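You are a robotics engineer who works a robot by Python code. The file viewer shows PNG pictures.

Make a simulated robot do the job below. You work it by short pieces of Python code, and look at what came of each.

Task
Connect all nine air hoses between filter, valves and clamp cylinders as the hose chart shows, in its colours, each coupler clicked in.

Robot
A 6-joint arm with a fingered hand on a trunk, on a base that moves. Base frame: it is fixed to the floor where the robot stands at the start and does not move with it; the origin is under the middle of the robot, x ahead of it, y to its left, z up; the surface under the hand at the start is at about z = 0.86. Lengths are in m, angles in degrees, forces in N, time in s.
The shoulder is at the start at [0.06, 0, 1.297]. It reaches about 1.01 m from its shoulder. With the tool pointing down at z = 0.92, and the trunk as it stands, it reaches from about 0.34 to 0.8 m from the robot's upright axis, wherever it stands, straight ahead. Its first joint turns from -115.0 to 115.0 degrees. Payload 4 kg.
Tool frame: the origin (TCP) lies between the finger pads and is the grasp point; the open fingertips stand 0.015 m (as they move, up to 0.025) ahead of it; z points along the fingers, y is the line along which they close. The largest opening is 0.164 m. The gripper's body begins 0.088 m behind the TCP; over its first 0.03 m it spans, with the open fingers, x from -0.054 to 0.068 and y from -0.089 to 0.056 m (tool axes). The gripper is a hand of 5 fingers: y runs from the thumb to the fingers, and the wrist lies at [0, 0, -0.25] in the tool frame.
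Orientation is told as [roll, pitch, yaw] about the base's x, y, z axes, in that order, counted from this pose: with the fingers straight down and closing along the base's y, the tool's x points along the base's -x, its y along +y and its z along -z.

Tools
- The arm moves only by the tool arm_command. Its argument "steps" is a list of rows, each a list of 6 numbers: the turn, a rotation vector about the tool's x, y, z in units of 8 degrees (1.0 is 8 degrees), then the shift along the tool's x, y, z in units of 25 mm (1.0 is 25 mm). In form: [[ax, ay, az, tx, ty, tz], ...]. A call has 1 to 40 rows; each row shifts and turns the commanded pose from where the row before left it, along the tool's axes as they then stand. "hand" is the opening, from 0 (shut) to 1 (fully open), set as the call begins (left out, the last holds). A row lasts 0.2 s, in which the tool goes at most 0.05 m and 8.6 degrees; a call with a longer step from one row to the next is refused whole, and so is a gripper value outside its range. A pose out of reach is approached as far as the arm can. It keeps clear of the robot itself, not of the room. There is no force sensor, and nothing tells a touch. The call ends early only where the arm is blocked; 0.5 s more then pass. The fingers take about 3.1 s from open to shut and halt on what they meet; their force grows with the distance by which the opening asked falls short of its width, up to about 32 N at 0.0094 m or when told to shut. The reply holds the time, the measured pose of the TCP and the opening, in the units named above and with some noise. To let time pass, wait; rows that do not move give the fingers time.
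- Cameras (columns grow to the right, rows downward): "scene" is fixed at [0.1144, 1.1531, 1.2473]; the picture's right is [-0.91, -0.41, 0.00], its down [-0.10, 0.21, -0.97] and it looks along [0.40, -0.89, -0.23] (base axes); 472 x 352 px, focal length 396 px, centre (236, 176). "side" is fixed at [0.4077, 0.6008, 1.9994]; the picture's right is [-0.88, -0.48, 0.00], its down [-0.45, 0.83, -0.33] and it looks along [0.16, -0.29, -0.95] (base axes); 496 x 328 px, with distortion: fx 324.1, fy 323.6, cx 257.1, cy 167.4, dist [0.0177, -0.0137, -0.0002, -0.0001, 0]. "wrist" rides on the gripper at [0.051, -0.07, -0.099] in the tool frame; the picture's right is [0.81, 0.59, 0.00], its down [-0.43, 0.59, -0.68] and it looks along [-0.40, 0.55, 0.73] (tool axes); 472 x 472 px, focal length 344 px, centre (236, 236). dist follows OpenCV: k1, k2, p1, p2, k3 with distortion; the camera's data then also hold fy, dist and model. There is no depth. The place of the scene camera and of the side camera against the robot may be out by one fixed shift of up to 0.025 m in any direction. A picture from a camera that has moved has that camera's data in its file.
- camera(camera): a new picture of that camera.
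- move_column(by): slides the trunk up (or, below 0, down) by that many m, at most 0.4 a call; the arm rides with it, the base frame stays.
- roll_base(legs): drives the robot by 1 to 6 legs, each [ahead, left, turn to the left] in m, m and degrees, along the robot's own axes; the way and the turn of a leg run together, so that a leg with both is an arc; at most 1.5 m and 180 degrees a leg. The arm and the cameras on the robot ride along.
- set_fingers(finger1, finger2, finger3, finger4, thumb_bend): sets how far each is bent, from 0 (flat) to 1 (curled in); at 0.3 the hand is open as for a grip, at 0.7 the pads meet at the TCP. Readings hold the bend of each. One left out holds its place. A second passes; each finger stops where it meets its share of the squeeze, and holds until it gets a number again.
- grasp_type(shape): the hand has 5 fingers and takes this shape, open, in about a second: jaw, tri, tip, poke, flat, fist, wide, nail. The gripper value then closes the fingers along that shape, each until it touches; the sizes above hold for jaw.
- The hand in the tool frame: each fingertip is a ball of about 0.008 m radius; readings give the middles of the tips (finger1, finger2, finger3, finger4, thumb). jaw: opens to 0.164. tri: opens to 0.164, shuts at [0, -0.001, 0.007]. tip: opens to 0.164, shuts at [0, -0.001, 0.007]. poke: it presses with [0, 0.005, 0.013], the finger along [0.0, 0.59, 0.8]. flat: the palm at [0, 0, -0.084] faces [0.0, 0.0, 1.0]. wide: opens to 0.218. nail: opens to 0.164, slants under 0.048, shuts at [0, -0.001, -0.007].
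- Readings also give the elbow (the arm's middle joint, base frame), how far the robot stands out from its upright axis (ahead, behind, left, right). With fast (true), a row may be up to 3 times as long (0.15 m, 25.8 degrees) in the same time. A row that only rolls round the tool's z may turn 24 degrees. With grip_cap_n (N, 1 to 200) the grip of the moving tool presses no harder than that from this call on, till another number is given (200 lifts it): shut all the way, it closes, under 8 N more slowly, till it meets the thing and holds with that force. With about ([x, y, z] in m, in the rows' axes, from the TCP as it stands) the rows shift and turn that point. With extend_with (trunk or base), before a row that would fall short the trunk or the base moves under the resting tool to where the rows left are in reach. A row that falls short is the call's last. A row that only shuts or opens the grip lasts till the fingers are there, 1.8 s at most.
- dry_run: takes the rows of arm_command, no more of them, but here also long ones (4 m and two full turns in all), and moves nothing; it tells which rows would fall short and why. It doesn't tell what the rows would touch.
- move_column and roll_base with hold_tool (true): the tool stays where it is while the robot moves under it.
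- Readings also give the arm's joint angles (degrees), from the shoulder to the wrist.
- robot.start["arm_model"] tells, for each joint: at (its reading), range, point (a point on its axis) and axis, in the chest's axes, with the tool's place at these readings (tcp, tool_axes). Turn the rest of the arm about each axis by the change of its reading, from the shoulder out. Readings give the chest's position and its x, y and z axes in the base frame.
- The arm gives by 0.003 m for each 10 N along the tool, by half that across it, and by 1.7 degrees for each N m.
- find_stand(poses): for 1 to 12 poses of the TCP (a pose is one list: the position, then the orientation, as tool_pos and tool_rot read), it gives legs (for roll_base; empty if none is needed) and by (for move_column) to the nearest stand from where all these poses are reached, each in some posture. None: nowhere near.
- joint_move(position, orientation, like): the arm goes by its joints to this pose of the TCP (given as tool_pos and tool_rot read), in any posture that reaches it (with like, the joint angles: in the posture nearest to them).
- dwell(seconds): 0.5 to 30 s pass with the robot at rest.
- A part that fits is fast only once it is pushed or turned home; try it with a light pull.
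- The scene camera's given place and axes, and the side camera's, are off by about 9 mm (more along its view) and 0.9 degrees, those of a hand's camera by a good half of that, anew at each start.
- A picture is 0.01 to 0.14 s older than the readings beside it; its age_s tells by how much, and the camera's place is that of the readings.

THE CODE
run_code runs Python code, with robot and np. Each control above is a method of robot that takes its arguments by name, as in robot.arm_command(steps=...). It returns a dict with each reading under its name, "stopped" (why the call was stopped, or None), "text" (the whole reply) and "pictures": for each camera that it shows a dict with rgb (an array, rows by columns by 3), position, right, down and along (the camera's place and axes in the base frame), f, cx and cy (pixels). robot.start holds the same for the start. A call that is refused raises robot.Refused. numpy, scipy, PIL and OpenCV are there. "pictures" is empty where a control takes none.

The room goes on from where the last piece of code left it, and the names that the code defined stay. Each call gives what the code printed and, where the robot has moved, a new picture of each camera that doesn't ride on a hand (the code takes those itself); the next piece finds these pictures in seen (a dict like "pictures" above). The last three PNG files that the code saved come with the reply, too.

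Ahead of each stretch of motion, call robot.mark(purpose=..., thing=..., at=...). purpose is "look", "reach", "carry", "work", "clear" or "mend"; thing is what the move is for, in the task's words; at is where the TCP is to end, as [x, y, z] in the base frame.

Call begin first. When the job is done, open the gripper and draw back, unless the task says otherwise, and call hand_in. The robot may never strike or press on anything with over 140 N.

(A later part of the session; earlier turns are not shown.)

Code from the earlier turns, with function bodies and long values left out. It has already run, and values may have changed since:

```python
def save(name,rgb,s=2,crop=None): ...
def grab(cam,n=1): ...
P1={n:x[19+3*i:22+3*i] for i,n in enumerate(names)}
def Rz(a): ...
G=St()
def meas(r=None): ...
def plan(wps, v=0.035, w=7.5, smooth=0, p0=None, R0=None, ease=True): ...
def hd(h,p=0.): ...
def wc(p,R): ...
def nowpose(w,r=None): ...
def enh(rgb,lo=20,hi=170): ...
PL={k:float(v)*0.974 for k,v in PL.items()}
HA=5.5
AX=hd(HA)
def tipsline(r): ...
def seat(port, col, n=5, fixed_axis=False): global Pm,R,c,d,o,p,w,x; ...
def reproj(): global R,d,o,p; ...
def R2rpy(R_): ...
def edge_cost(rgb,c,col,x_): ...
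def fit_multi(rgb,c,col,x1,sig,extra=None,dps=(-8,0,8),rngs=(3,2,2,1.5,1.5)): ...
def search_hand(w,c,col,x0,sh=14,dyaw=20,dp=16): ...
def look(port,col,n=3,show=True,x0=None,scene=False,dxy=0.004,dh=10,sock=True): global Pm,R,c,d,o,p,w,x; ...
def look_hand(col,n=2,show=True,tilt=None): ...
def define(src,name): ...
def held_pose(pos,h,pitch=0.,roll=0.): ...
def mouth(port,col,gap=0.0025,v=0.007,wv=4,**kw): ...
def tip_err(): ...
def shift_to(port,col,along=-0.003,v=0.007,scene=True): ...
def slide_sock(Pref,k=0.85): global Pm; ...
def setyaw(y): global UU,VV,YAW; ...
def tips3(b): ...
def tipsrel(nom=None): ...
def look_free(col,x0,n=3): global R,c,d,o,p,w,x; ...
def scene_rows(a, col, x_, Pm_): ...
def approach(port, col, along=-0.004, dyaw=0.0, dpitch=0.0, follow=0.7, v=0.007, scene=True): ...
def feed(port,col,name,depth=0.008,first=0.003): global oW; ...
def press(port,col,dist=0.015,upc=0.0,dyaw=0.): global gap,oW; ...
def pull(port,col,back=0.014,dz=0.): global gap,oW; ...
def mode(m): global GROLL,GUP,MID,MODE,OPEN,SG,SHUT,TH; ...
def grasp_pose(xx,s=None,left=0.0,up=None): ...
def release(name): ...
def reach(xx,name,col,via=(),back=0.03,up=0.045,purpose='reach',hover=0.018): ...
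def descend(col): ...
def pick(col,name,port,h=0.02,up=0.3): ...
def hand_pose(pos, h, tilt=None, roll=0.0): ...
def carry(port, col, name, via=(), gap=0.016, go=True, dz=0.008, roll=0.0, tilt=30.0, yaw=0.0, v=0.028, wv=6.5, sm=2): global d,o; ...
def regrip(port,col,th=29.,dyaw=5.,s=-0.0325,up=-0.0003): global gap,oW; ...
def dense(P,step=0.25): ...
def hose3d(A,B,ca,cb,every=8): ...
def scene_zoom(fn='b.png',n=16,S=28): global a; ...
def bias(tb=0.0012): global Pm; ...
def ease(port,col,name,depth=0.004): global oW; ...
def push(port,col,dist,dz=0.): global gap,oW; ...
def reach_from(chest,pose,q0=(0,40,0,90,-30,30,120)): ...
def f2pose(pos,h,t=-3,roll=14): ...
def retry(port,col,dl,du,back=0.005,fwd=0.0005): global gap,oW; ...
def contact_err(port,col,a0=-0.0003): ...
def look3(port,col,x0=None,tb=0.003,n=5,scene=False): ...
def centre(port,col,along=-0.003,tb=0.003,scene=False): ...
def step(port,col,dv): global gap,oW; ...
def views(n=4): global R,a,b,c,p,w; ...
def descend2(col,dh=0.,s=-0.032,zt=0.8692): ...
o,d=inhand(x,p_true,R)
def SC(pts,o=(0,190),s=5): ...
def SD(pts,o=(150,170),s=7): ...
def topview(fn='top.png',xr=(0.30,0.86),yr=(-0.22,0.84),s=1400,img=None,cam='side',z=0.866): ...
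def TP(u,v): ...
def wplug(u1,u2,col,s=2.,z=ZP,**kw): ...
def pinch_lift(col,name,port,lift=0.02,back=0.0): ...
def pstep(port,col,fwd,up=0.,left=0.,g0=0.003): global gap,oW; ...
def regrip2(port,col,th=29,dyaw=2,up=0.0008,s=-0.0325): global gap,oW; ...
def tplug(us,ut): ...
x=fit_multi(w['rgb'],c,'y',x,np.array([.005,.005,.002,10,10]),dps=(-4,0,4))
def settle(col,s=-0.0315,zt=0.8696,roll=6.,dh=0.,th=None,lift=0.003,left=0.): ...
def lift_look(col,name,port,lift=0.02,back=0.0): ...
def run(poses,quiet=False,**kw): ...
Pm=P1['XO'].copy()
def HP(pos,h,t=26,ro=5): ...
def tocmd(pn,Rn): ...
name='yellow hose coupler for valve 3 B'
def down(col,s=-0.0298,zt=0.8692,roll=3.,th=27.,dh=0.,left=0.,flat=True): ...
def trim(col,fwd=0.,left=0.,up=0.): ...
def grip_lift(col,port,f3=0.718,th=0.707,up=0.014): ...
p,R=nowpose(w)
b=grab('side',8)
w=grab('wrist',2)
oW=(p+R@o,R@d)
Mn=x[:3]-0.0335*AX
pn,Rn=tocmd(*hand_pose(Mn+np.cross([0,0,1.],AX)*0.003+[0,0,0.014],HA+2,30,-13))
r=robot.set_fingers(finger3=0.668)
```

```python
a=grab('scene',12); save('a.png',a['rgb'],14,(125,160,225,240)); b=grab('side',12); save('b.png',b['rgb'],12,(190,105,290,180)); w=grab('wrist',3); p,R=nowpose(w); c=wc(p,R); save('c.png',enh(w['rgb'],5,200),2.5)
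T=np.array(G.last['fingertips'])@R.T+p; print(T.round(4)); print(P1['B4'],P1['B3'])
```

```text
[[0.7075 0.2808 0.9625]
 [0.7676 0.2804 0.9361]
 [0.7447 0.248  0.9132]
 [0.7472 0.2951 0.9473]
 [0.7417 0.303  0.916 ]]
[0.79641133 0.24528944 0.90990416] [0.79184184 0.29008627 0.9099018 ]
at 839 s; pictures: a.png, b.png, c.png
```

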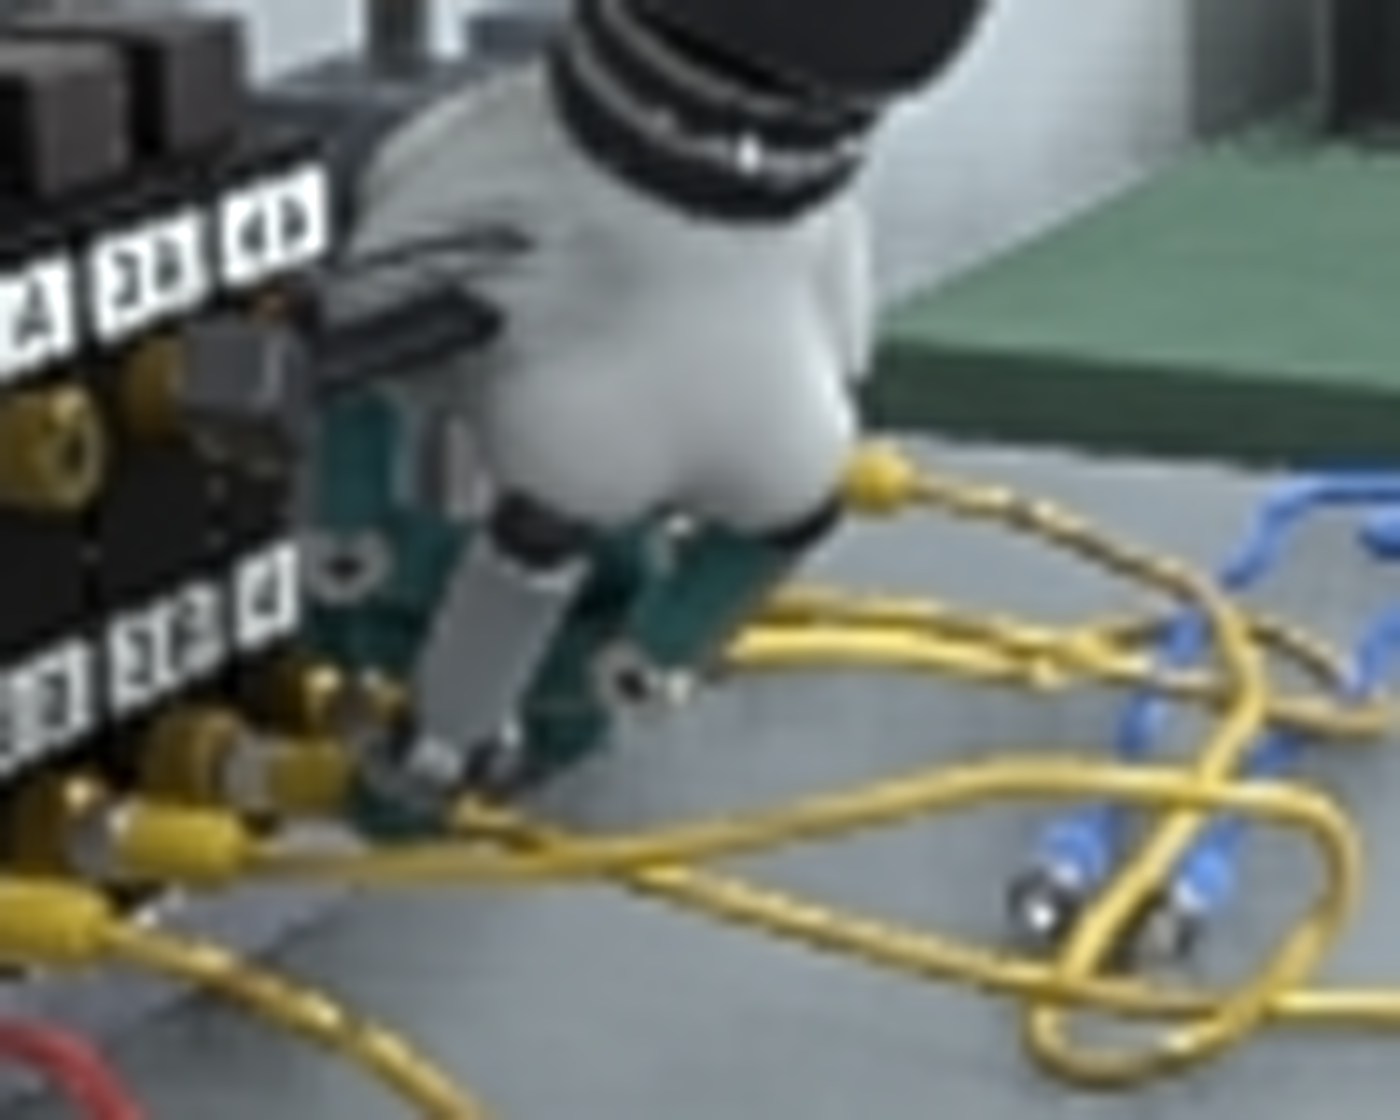

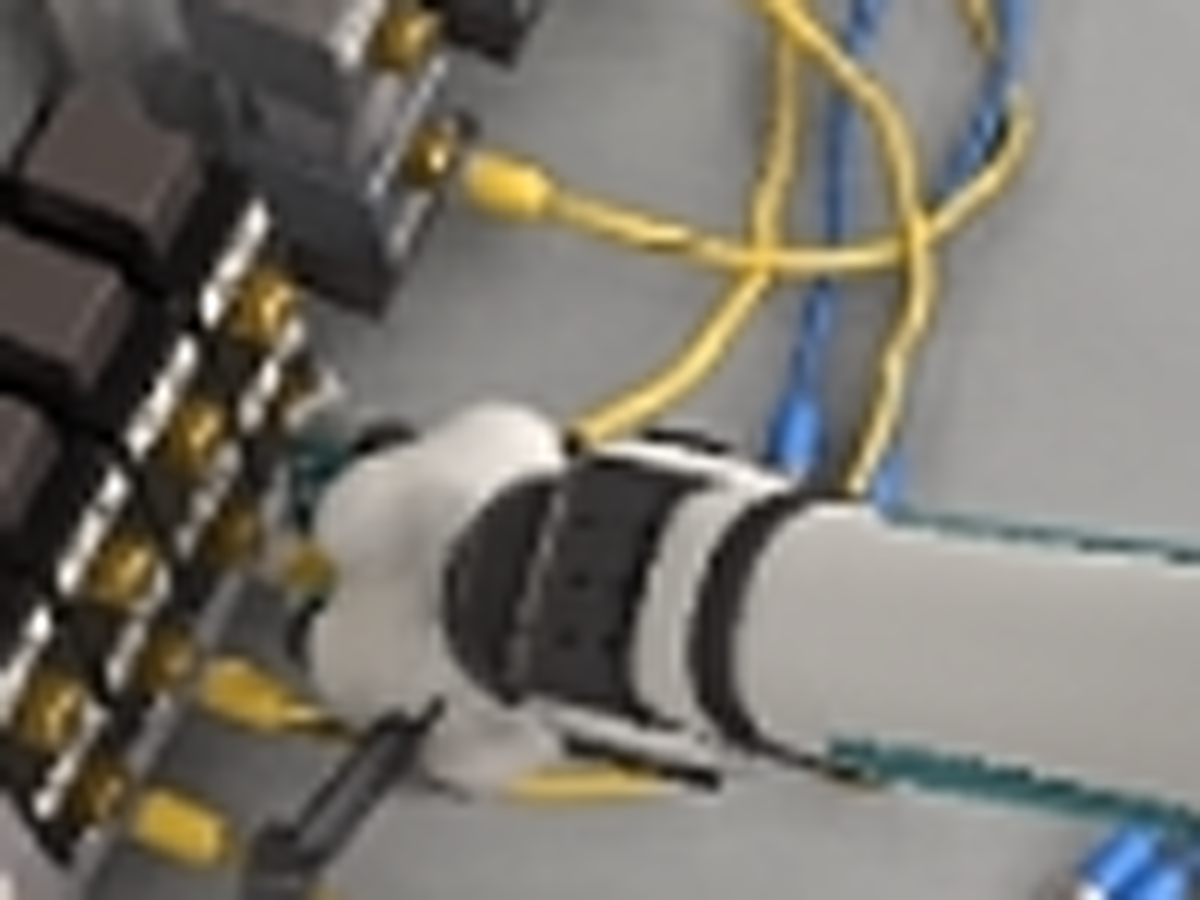

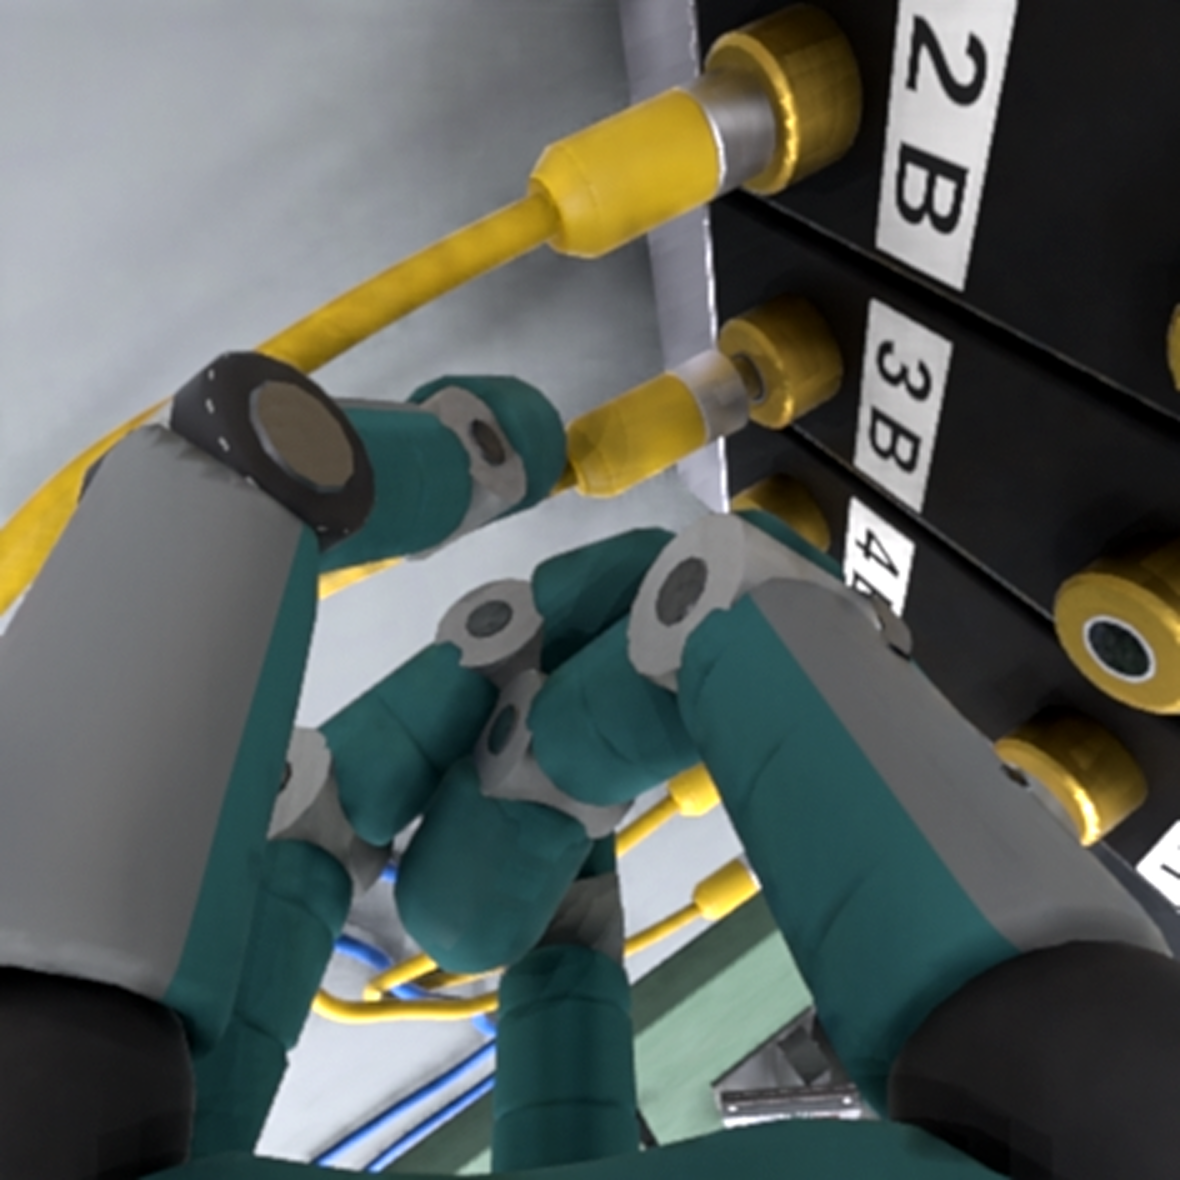

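```python
r=robot.set_fingers(finger3=0.46); G.last=r; tipsline(r); print(((meas()[0]-G.p)*1e3).round(1), (np.array(r['fingertips'])[2]@meas()[1].T+meas()[0]).round(4))
a=grab('scene',8); save('a.png',a['rgb'],14,(125,160,225,240))
```

```text
t 839.9 bend [1.0, 0.61, 0.49, 0.84, 0.66] f2 [15.9 20.5  6.3] f3 [-28.1  32.6  17.5] th [ -0.3 -15.8   7.2] f3-th 56.8
[ 3.1  0.9 -3.7] [0.7441 0.2464 0.914 ]
at 840 s; pictures: scene, side, a.png
```

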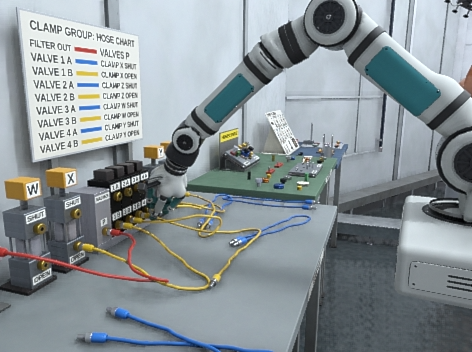

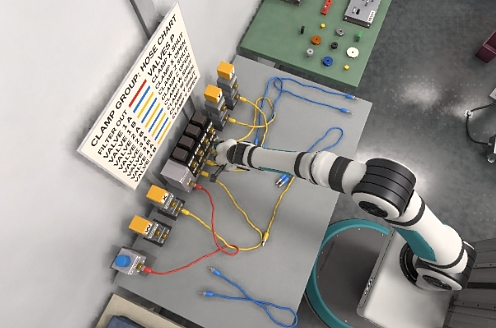

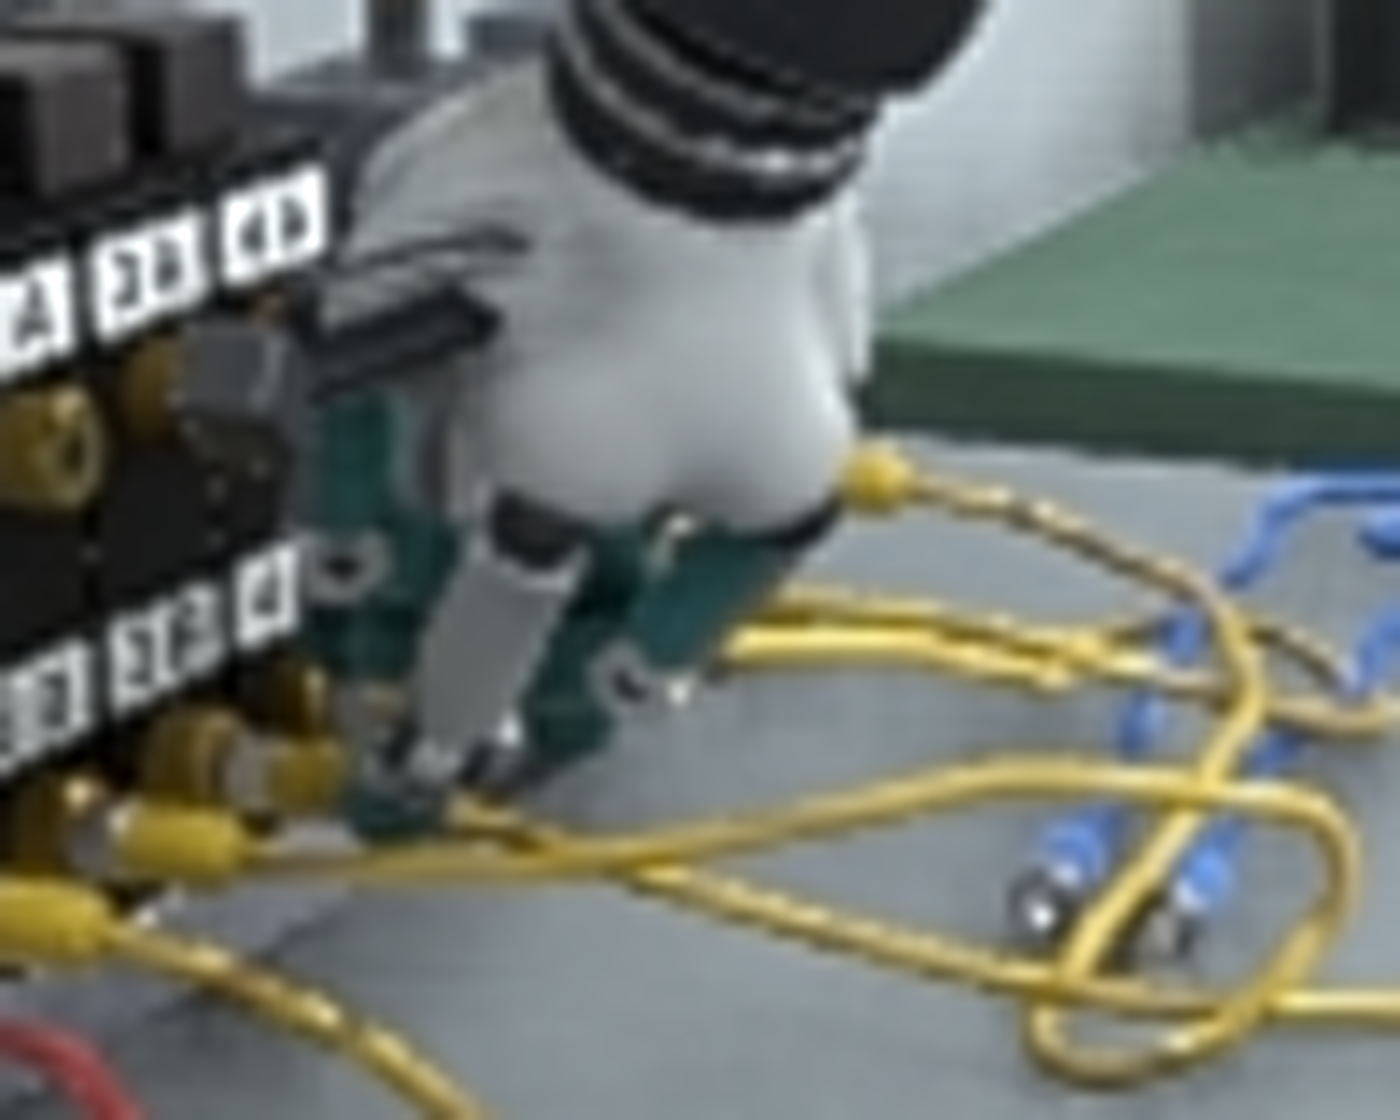

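```python
r=run(plan([(G.p+np.cross([0,0,1.],AX)*0.008-AX*0.003+[0,0,0.018],G.R)],v=0.007,smooth=0.4)); tipsline(r); print((np.array(r['fingertips'])[2]@meas()[1].T+meas()[0]).round(4))
a=grab('scene',8); save('a.png',a['rgb'],14,(125,160,225,240))
```

```text
t 841.2 stopped None pos [0.739, 0.2987, 0.9482] err mm [ 1.9  1.3 -1.8] deg [0.  0.1 0. ] q [-0.3, 38.1, 0.0, 91.7, -22.5, 20.1, 80.5]
t 841.2 bend [1.0, 0.61, 0.44, 0.84, 0.66] f2 [15.9 20.5  6.3] f3 [-31.3  44.1  17.8] th [ -0.3 -15.8   7.2] f3-th 68.3
[0.7411 0.2429 0.9371]
at 841 s; pictures: scene, side, a.png
```

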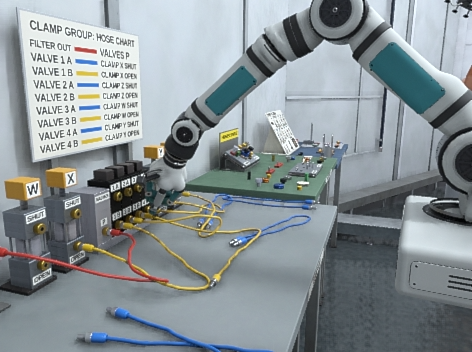

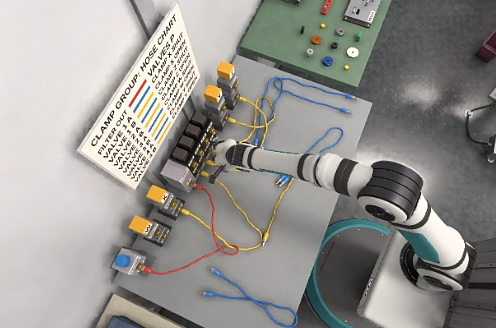

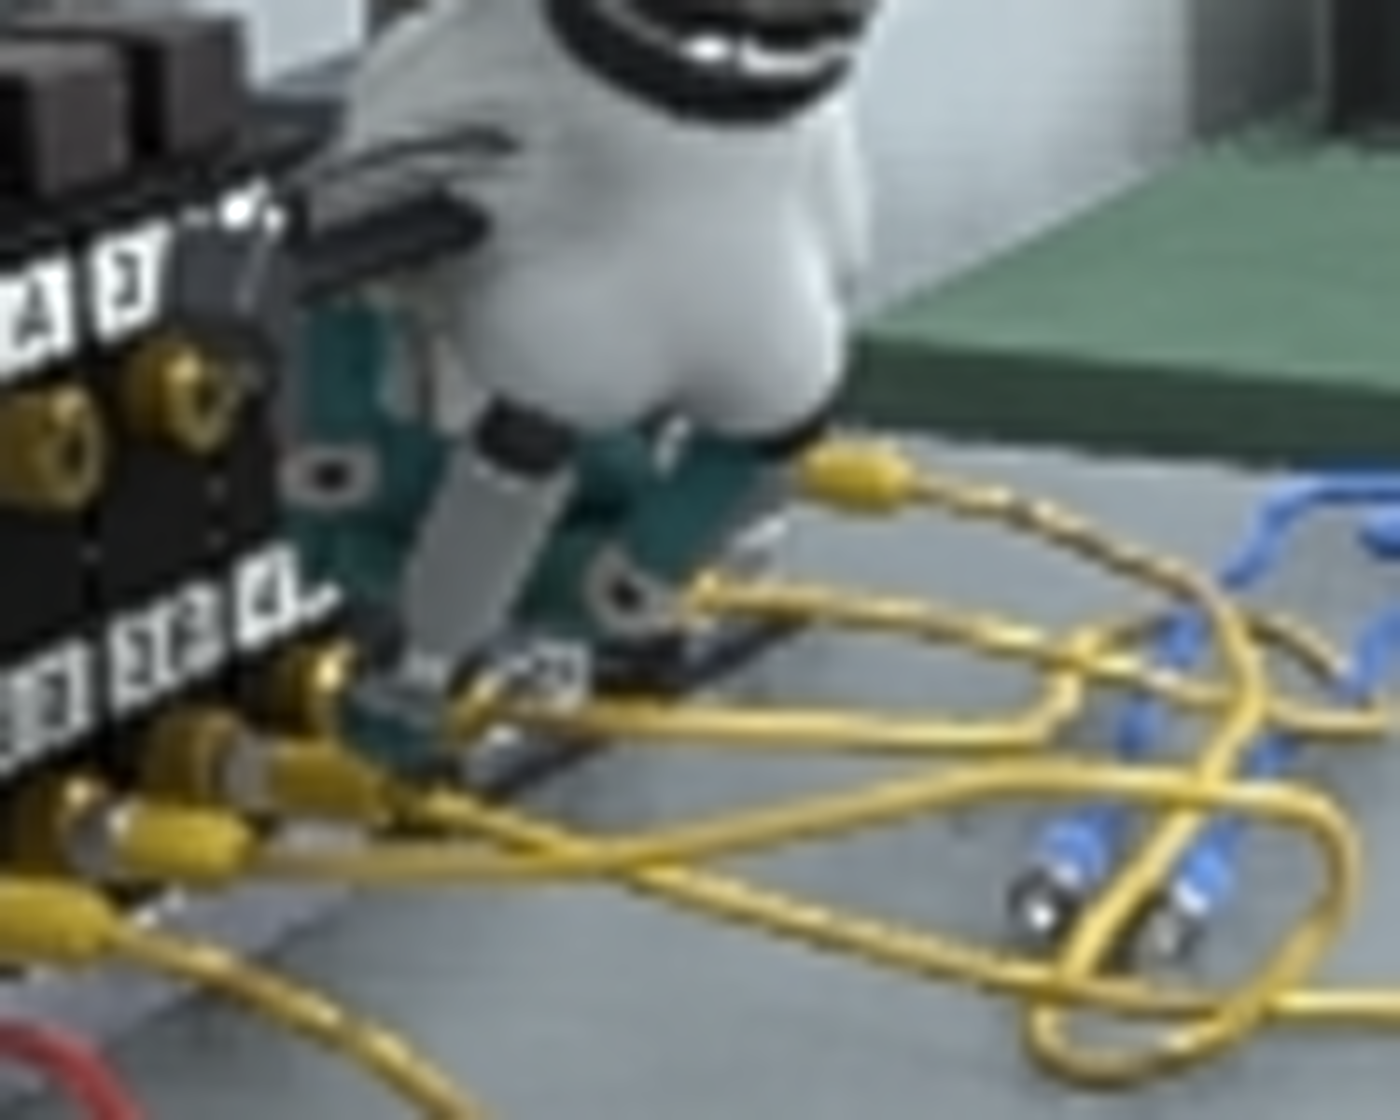

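```python
r=robot.set_fingers(finger3=0.672,thumb_bend=0.670); G.last=r; tipsline(r)
```

```text
t 842.5 bend [1.0, 0.61, 0.58, 0.84, 0.67] f2 [15.9 20.5  6.3] f3 [-16.2  21.6  14.2] th [  0.2 -13.4   7.4] f3-th 39.2
at 842 s; pictures: scene, side
```

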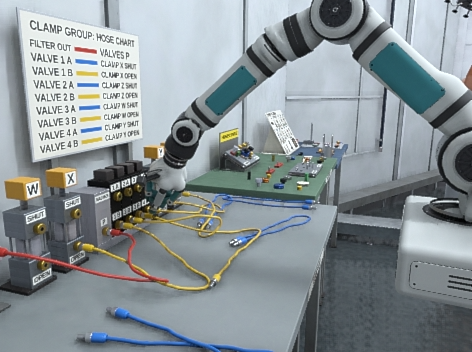

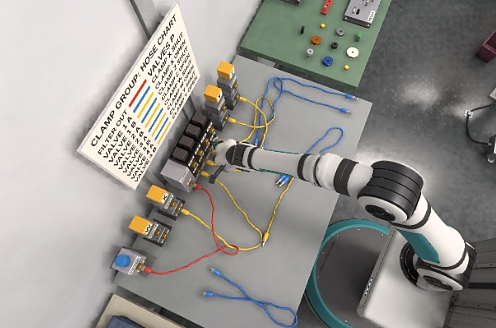

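```python
r=robot.dwell(seconds=1.0); G.last=r; tipsline(r)
```

```text
t 843.5 bend [1.0, 0.61, 0.67, 0.84, 0.68] f2 [15.9 20.5  6.3] f3 [-8.3 11.9  7.4] th [  0.2 -13.4   7.4] f3-th 26.7
at 843 s; pictures: scene, side
```

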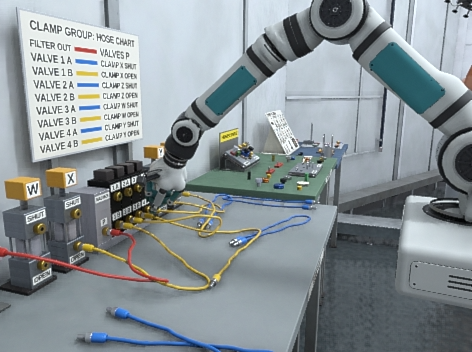

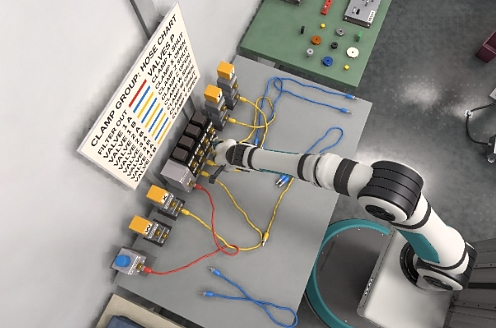

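```python
robot.mark(purpose='work',thing=name,at=[float(v) for v in Pm-AX*0.04])
reproj(); gap,im=seat('B3','y')
def regrip3(port,col,th=30,dyaw=2,up=0.0008,s=-0.0325,roll=0.,via=0.):
    global oW,gap
    oW=(p+R@o,R@d); dd=hd(*x[3:])
    Mn=x[:3]+s*(dd+AX)/2+[0,0,up]; pn,Rn=tocmd(*hand_pose(Mn,HA+dyaw,th,roll)); print('move',(Rz(HA).T@(pn-G.p)*1e3).round(1))
    wps=([(pn+[0,0,via],Rn,0.008)] if via else [])+[(pn,Rn)]
    r=run(plan(wps,v=0.005,w=5,smooth=0.5)); tipsline(r); reproj(); gap,im=seat(port,col)
    save('b.png',enh(w['rgb'],5,200),4,(110,90,390,290))
regrip3('B3','y',roll=-10,via=0.014,up=0.0005)
```

```text
SEAT B3 collar gap 6.5 mm yaw -0.8 pitch 1.1 sock in tool [21.2 14.1 62.9] plug in tool [ 9.1  8.5 54.8] n 55
f2 s -14.3 left -10.1 up 47.2 (48.3); f3 s -36.2 left -10.6 up 33.7 (35.3); th s -37.4 left 16.1 up 33.8 (37.5); 
move [  4.1 -11.9 -32. ]
t 845.2 stopped None pos [0.7453, 0.2852, 0.9153] err mm [ 3.  -0.8 -2.7] deg [ 0.  -0.  -0.1] q [1.9, 41.9, 0.0, 90.3, -13.9, 16.8, 72.2]
t 845.2 bend [1.0, 0.61, 0.67, 0.84, 0.69] f2 [15.9 20.5  6.3] f3 [-8.3 11.9  7.4] th [  0.3 -14.8   7.3] f3-th 28.1
SEAT B3 collar gap 5.5 mm yaw 0.1 pitch 1.6 sock in tool [35.  13.4 30.1] plug in tool [23.2  8.3 23.1] n 63
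f2 s -10.4 left -14.2 up 13.2 (19.4); f3 s -32.3 left -14.3 up -0.2 (14.3); th s -33.5 left 13.7 up -0.1 (13.7);
at 845 s; pictures: scene, side, a.png, b.png
```

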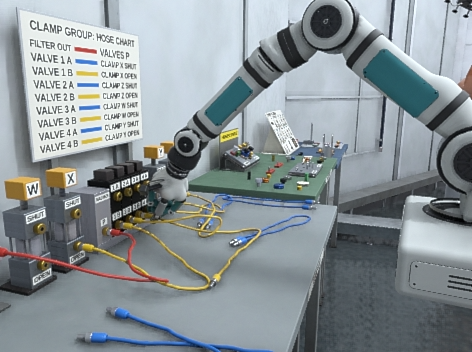

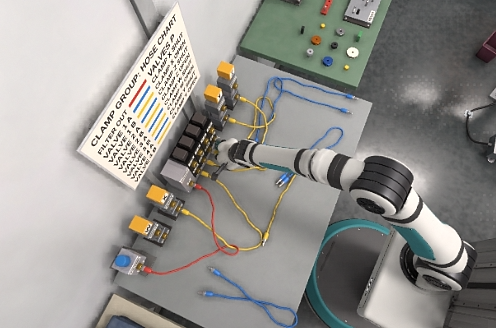

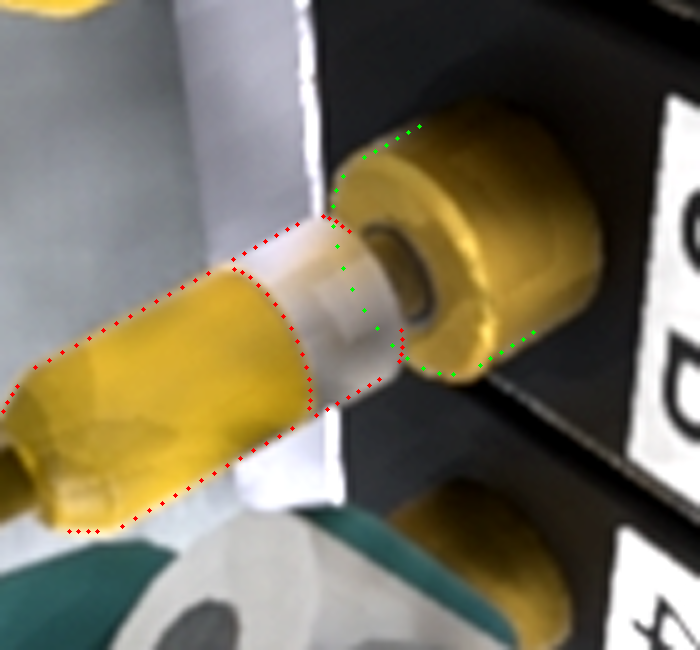

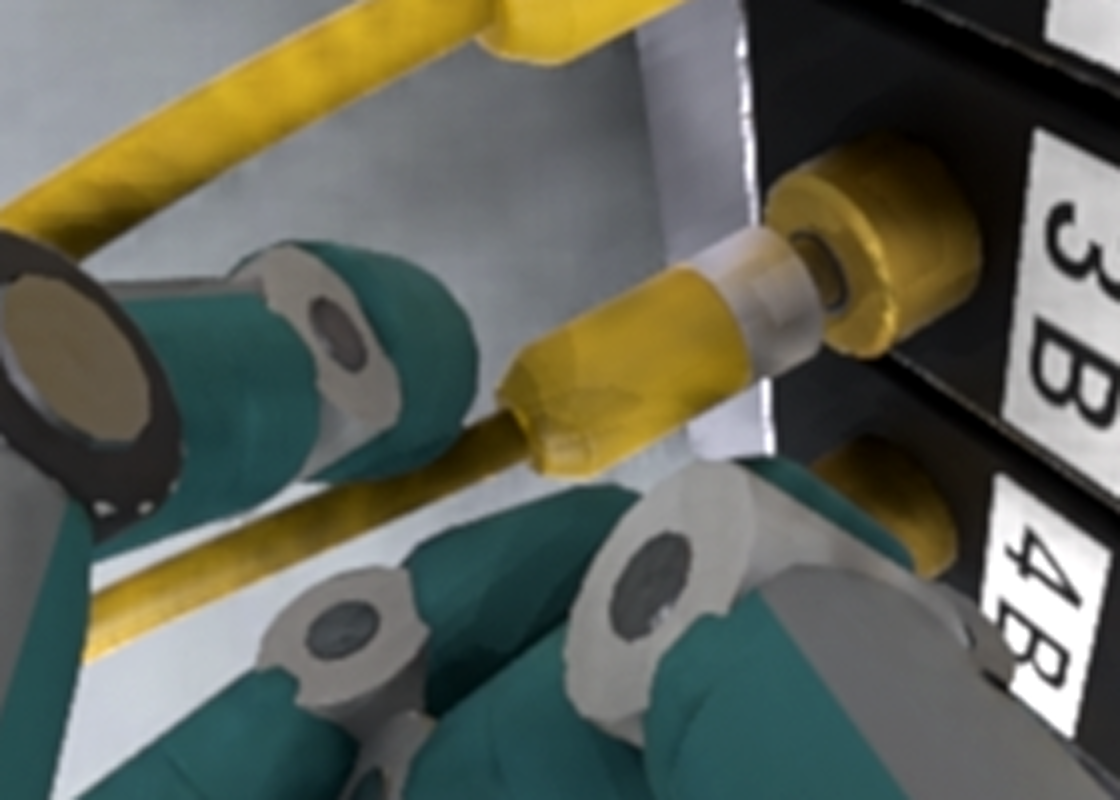

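```python
r=robot.set_fingers(finger3=0.71,thumb_bend=0.70); G.last=r; tipsline(r)
pstep('B3','y',0.0105,up=0.0008,g0=0.005)
```

```text
t 846.3 bend [1.0, 0.61, 0.69, 0.84, 0.7] f2 [15.9 20.5  6.3] f3 [-5.4  7.8  7.6] th [  0.2 -11.5   7.8] f3-th 20.1
t 847.6 stopped None pos [0.7499, 0.2863, 0.9148] err mm [-2.9 -0.7 -4. ] deg [-0.   0.6  0.1] q [1.8, 43.1, 0.0, 88.2, -13.2, 18.3, 71.5]
t 847.6 bend [1.0, 0.61, 0.7, 0.84, 0.7] f2 [15.9 20.5  6.3] f3 [-6.9  6.3  5.5] th [  0.  -11.    6.6] f3-th 18.7
SEAT B3 collar gap 5.3 mm yaw 1.7 pitch 1.6 sock in tool [31.1 12.5 26.8] plug in tool [18.9  8.2 20.3] n 50
f2 s -5.6 left -12.7 up 12.8 (18.0); f3 s -29.1 left -6.5 up 1.2 (6.6); th s -27.7 left 12.1 up 0.8 (12.1); 
lag 2.9
at 848 s; pictures: scene, side, a.png, b.png
```

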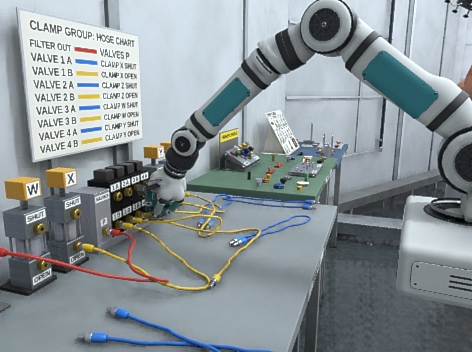

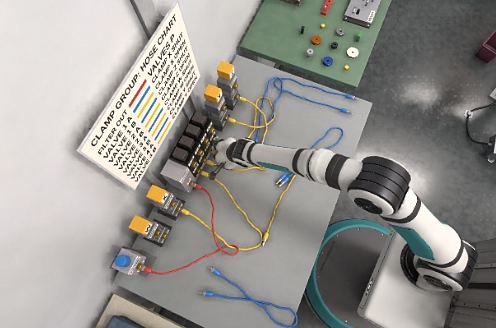

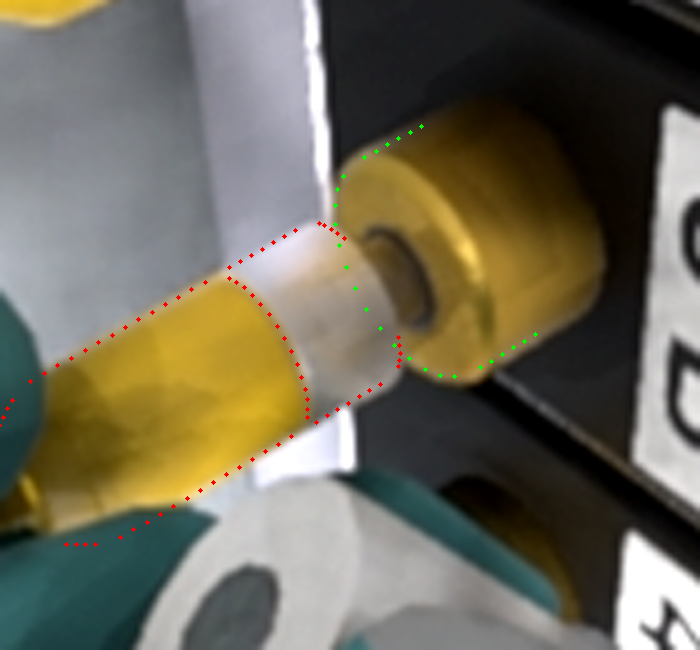

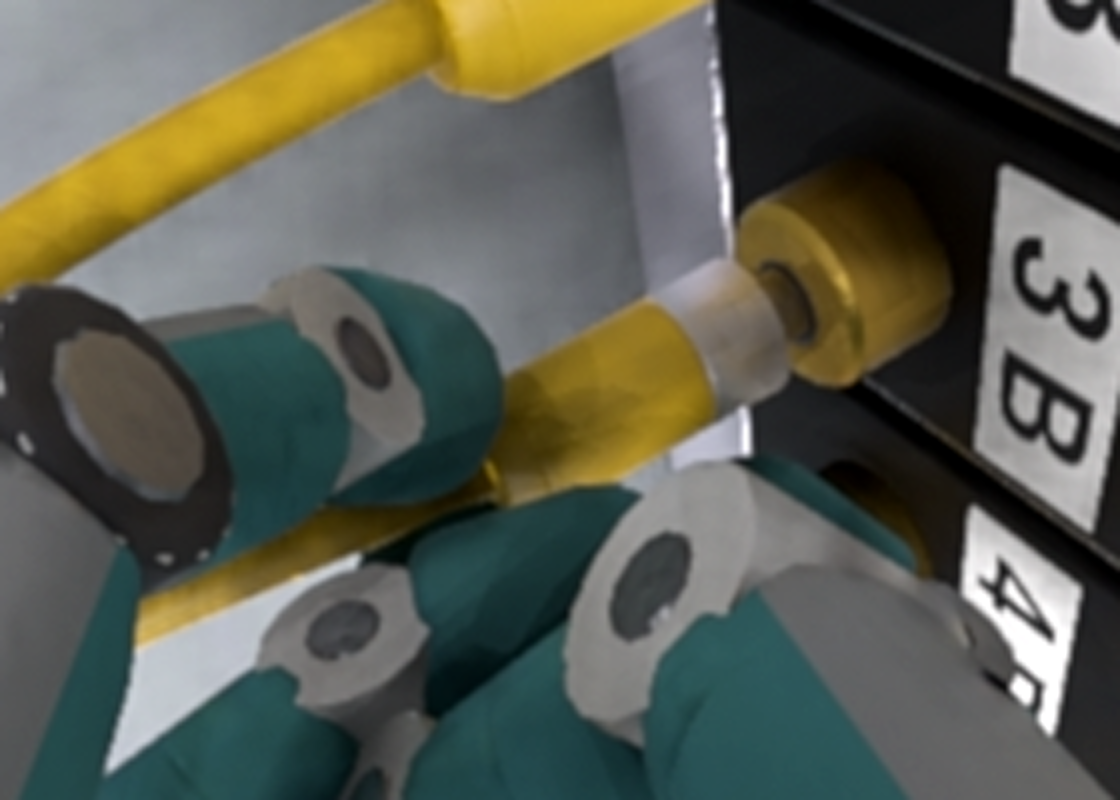

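```python
pstep('B3','y',0.009,up=0.0006,left=0.0005,g0=0.002)
```

```text
t 848.9 stopped None pos [0.7605, 0.2873, 0.9164] err mm [-1.2 -1.1 -3. ] deg [-0.1  0.6 -0. ] q [1.7, 44.3, 0.0, 85.9, -12.7, 19.5, 71.0]
t 848.9 bend [1.0, 0.61, 0.7, 0.84, 0.7] f2 [15.9 20.5  6.3] f3 [-8.   5.6  5. ] th [  0.2 -13.9   8.4] f3-th 21.4
SEAT B3 collar gap 0.3 mm yaw 0.5 pitch 1.0 sock in tool [23.3  9.  22.8] plug in tool [15.7  5.8 18.2] n 46
f2 s -1.2 left -14.0 up 12.7 (18.9); f3 s -26.0 left -8.0 up 0.7 (8.0); th s -23.4 left 13.2 up -1.4 (13.3); 
lag 1.3
at 849 s; pictures: scene, side, a.png, b.png
```

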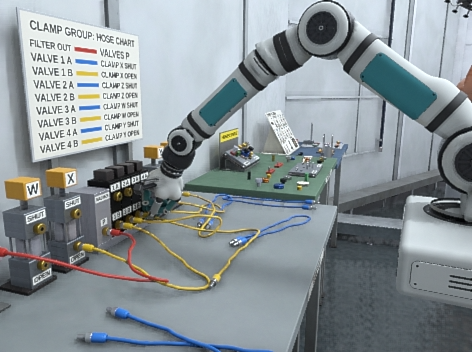

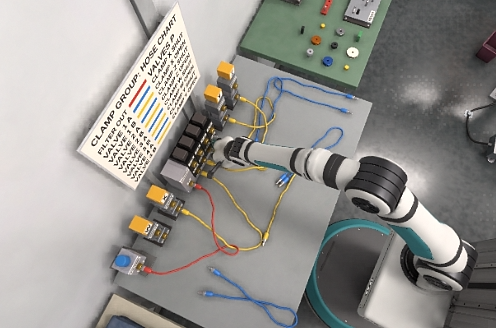

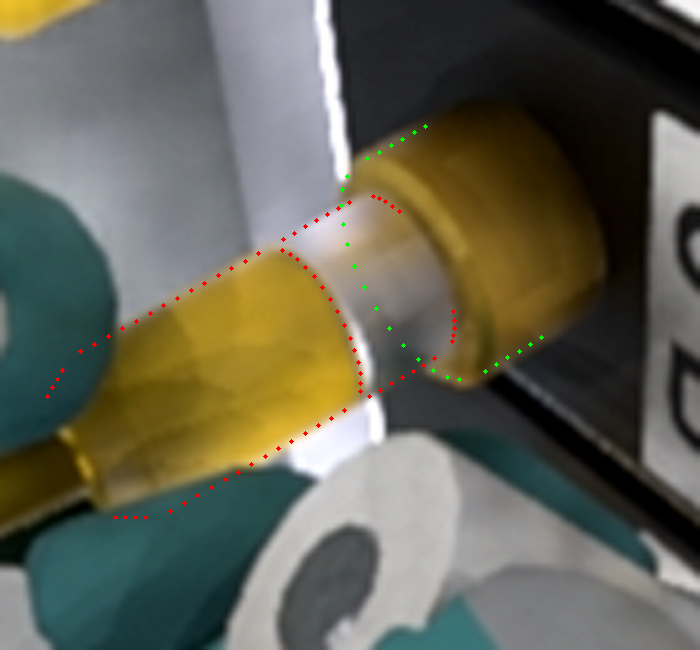

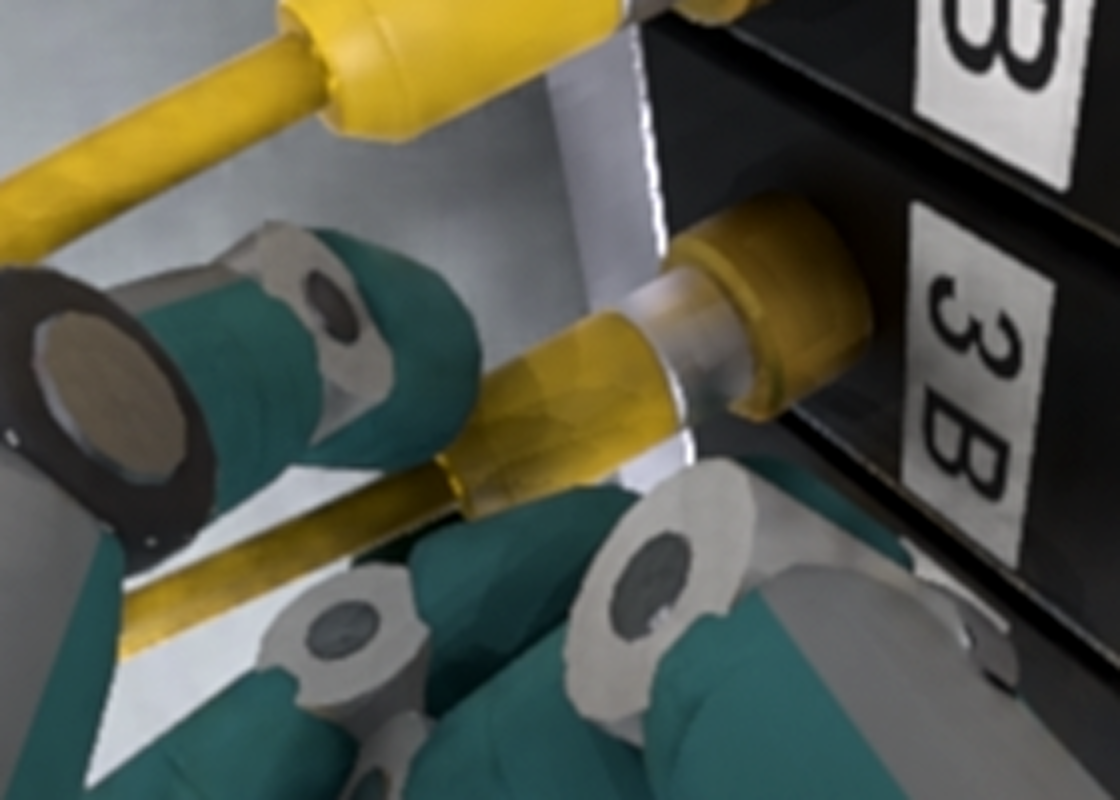

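```python
import inspect
im=pull('B3','y',back=0.014)
```

```text
t 850.2 stopped None pos [0.7528, 0.2886, 0.9186] err mm [ 5.   1.6 -0.8] deg [ 0.  -0.2  0.1] q [1.8, 42.5, 0.0, 88.9, -13.4, 17.3, 71.7]
t 850.2 bend [1.0, 0.61, 0.68, 0.84, 0.72] f2 [15.9 20.5  6.3] f3 [-5.5  9.4  7.2] th [ 0.6 -9.2  6.8] f3-th 19.6
SEAT B3 collar gap -1.1 mm yaw -0.0 pitch 2.2 sock in tool [30.3  9.6 26.5] plug in tool [23.5  6.7 23.3] n 62
f2 s -10.1 left -15.9 up 13.6 (20.9); f3 s -30.7 left -12.8 up 1.4 (12.9); th s -31.7 left 6.8 up 1.8 (7.0);
at 851 s; pictures: scene, side, a.png
```

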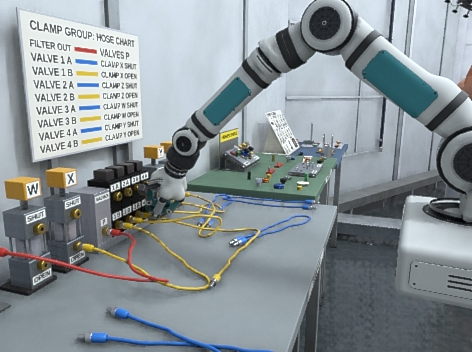

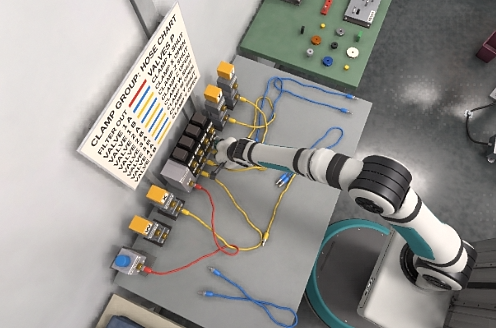

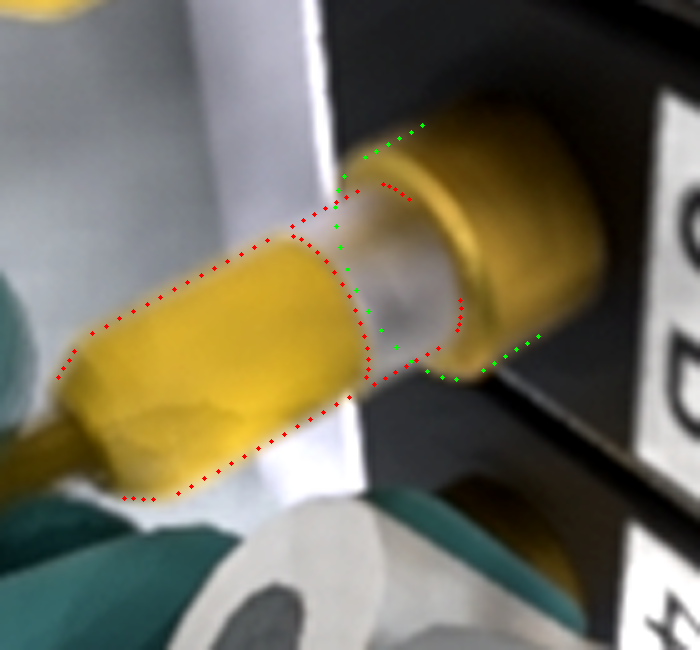

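```python
release(name)
im=topview(xr=(0.25,0.85),yr=(0.0,0.8),s=1200)
views()
```

```text
t 851.8 bend [1.0, 0.61, 0.66, 0.84, 0.68] f2 [15.9 20.5  6.3] f3 [-9.1 13.5  6.2] th [ -0.1 -14.9   6.6] f3-th 29.8
at 852 s; pictures: scene, side, a.png, b.png, c.png
```

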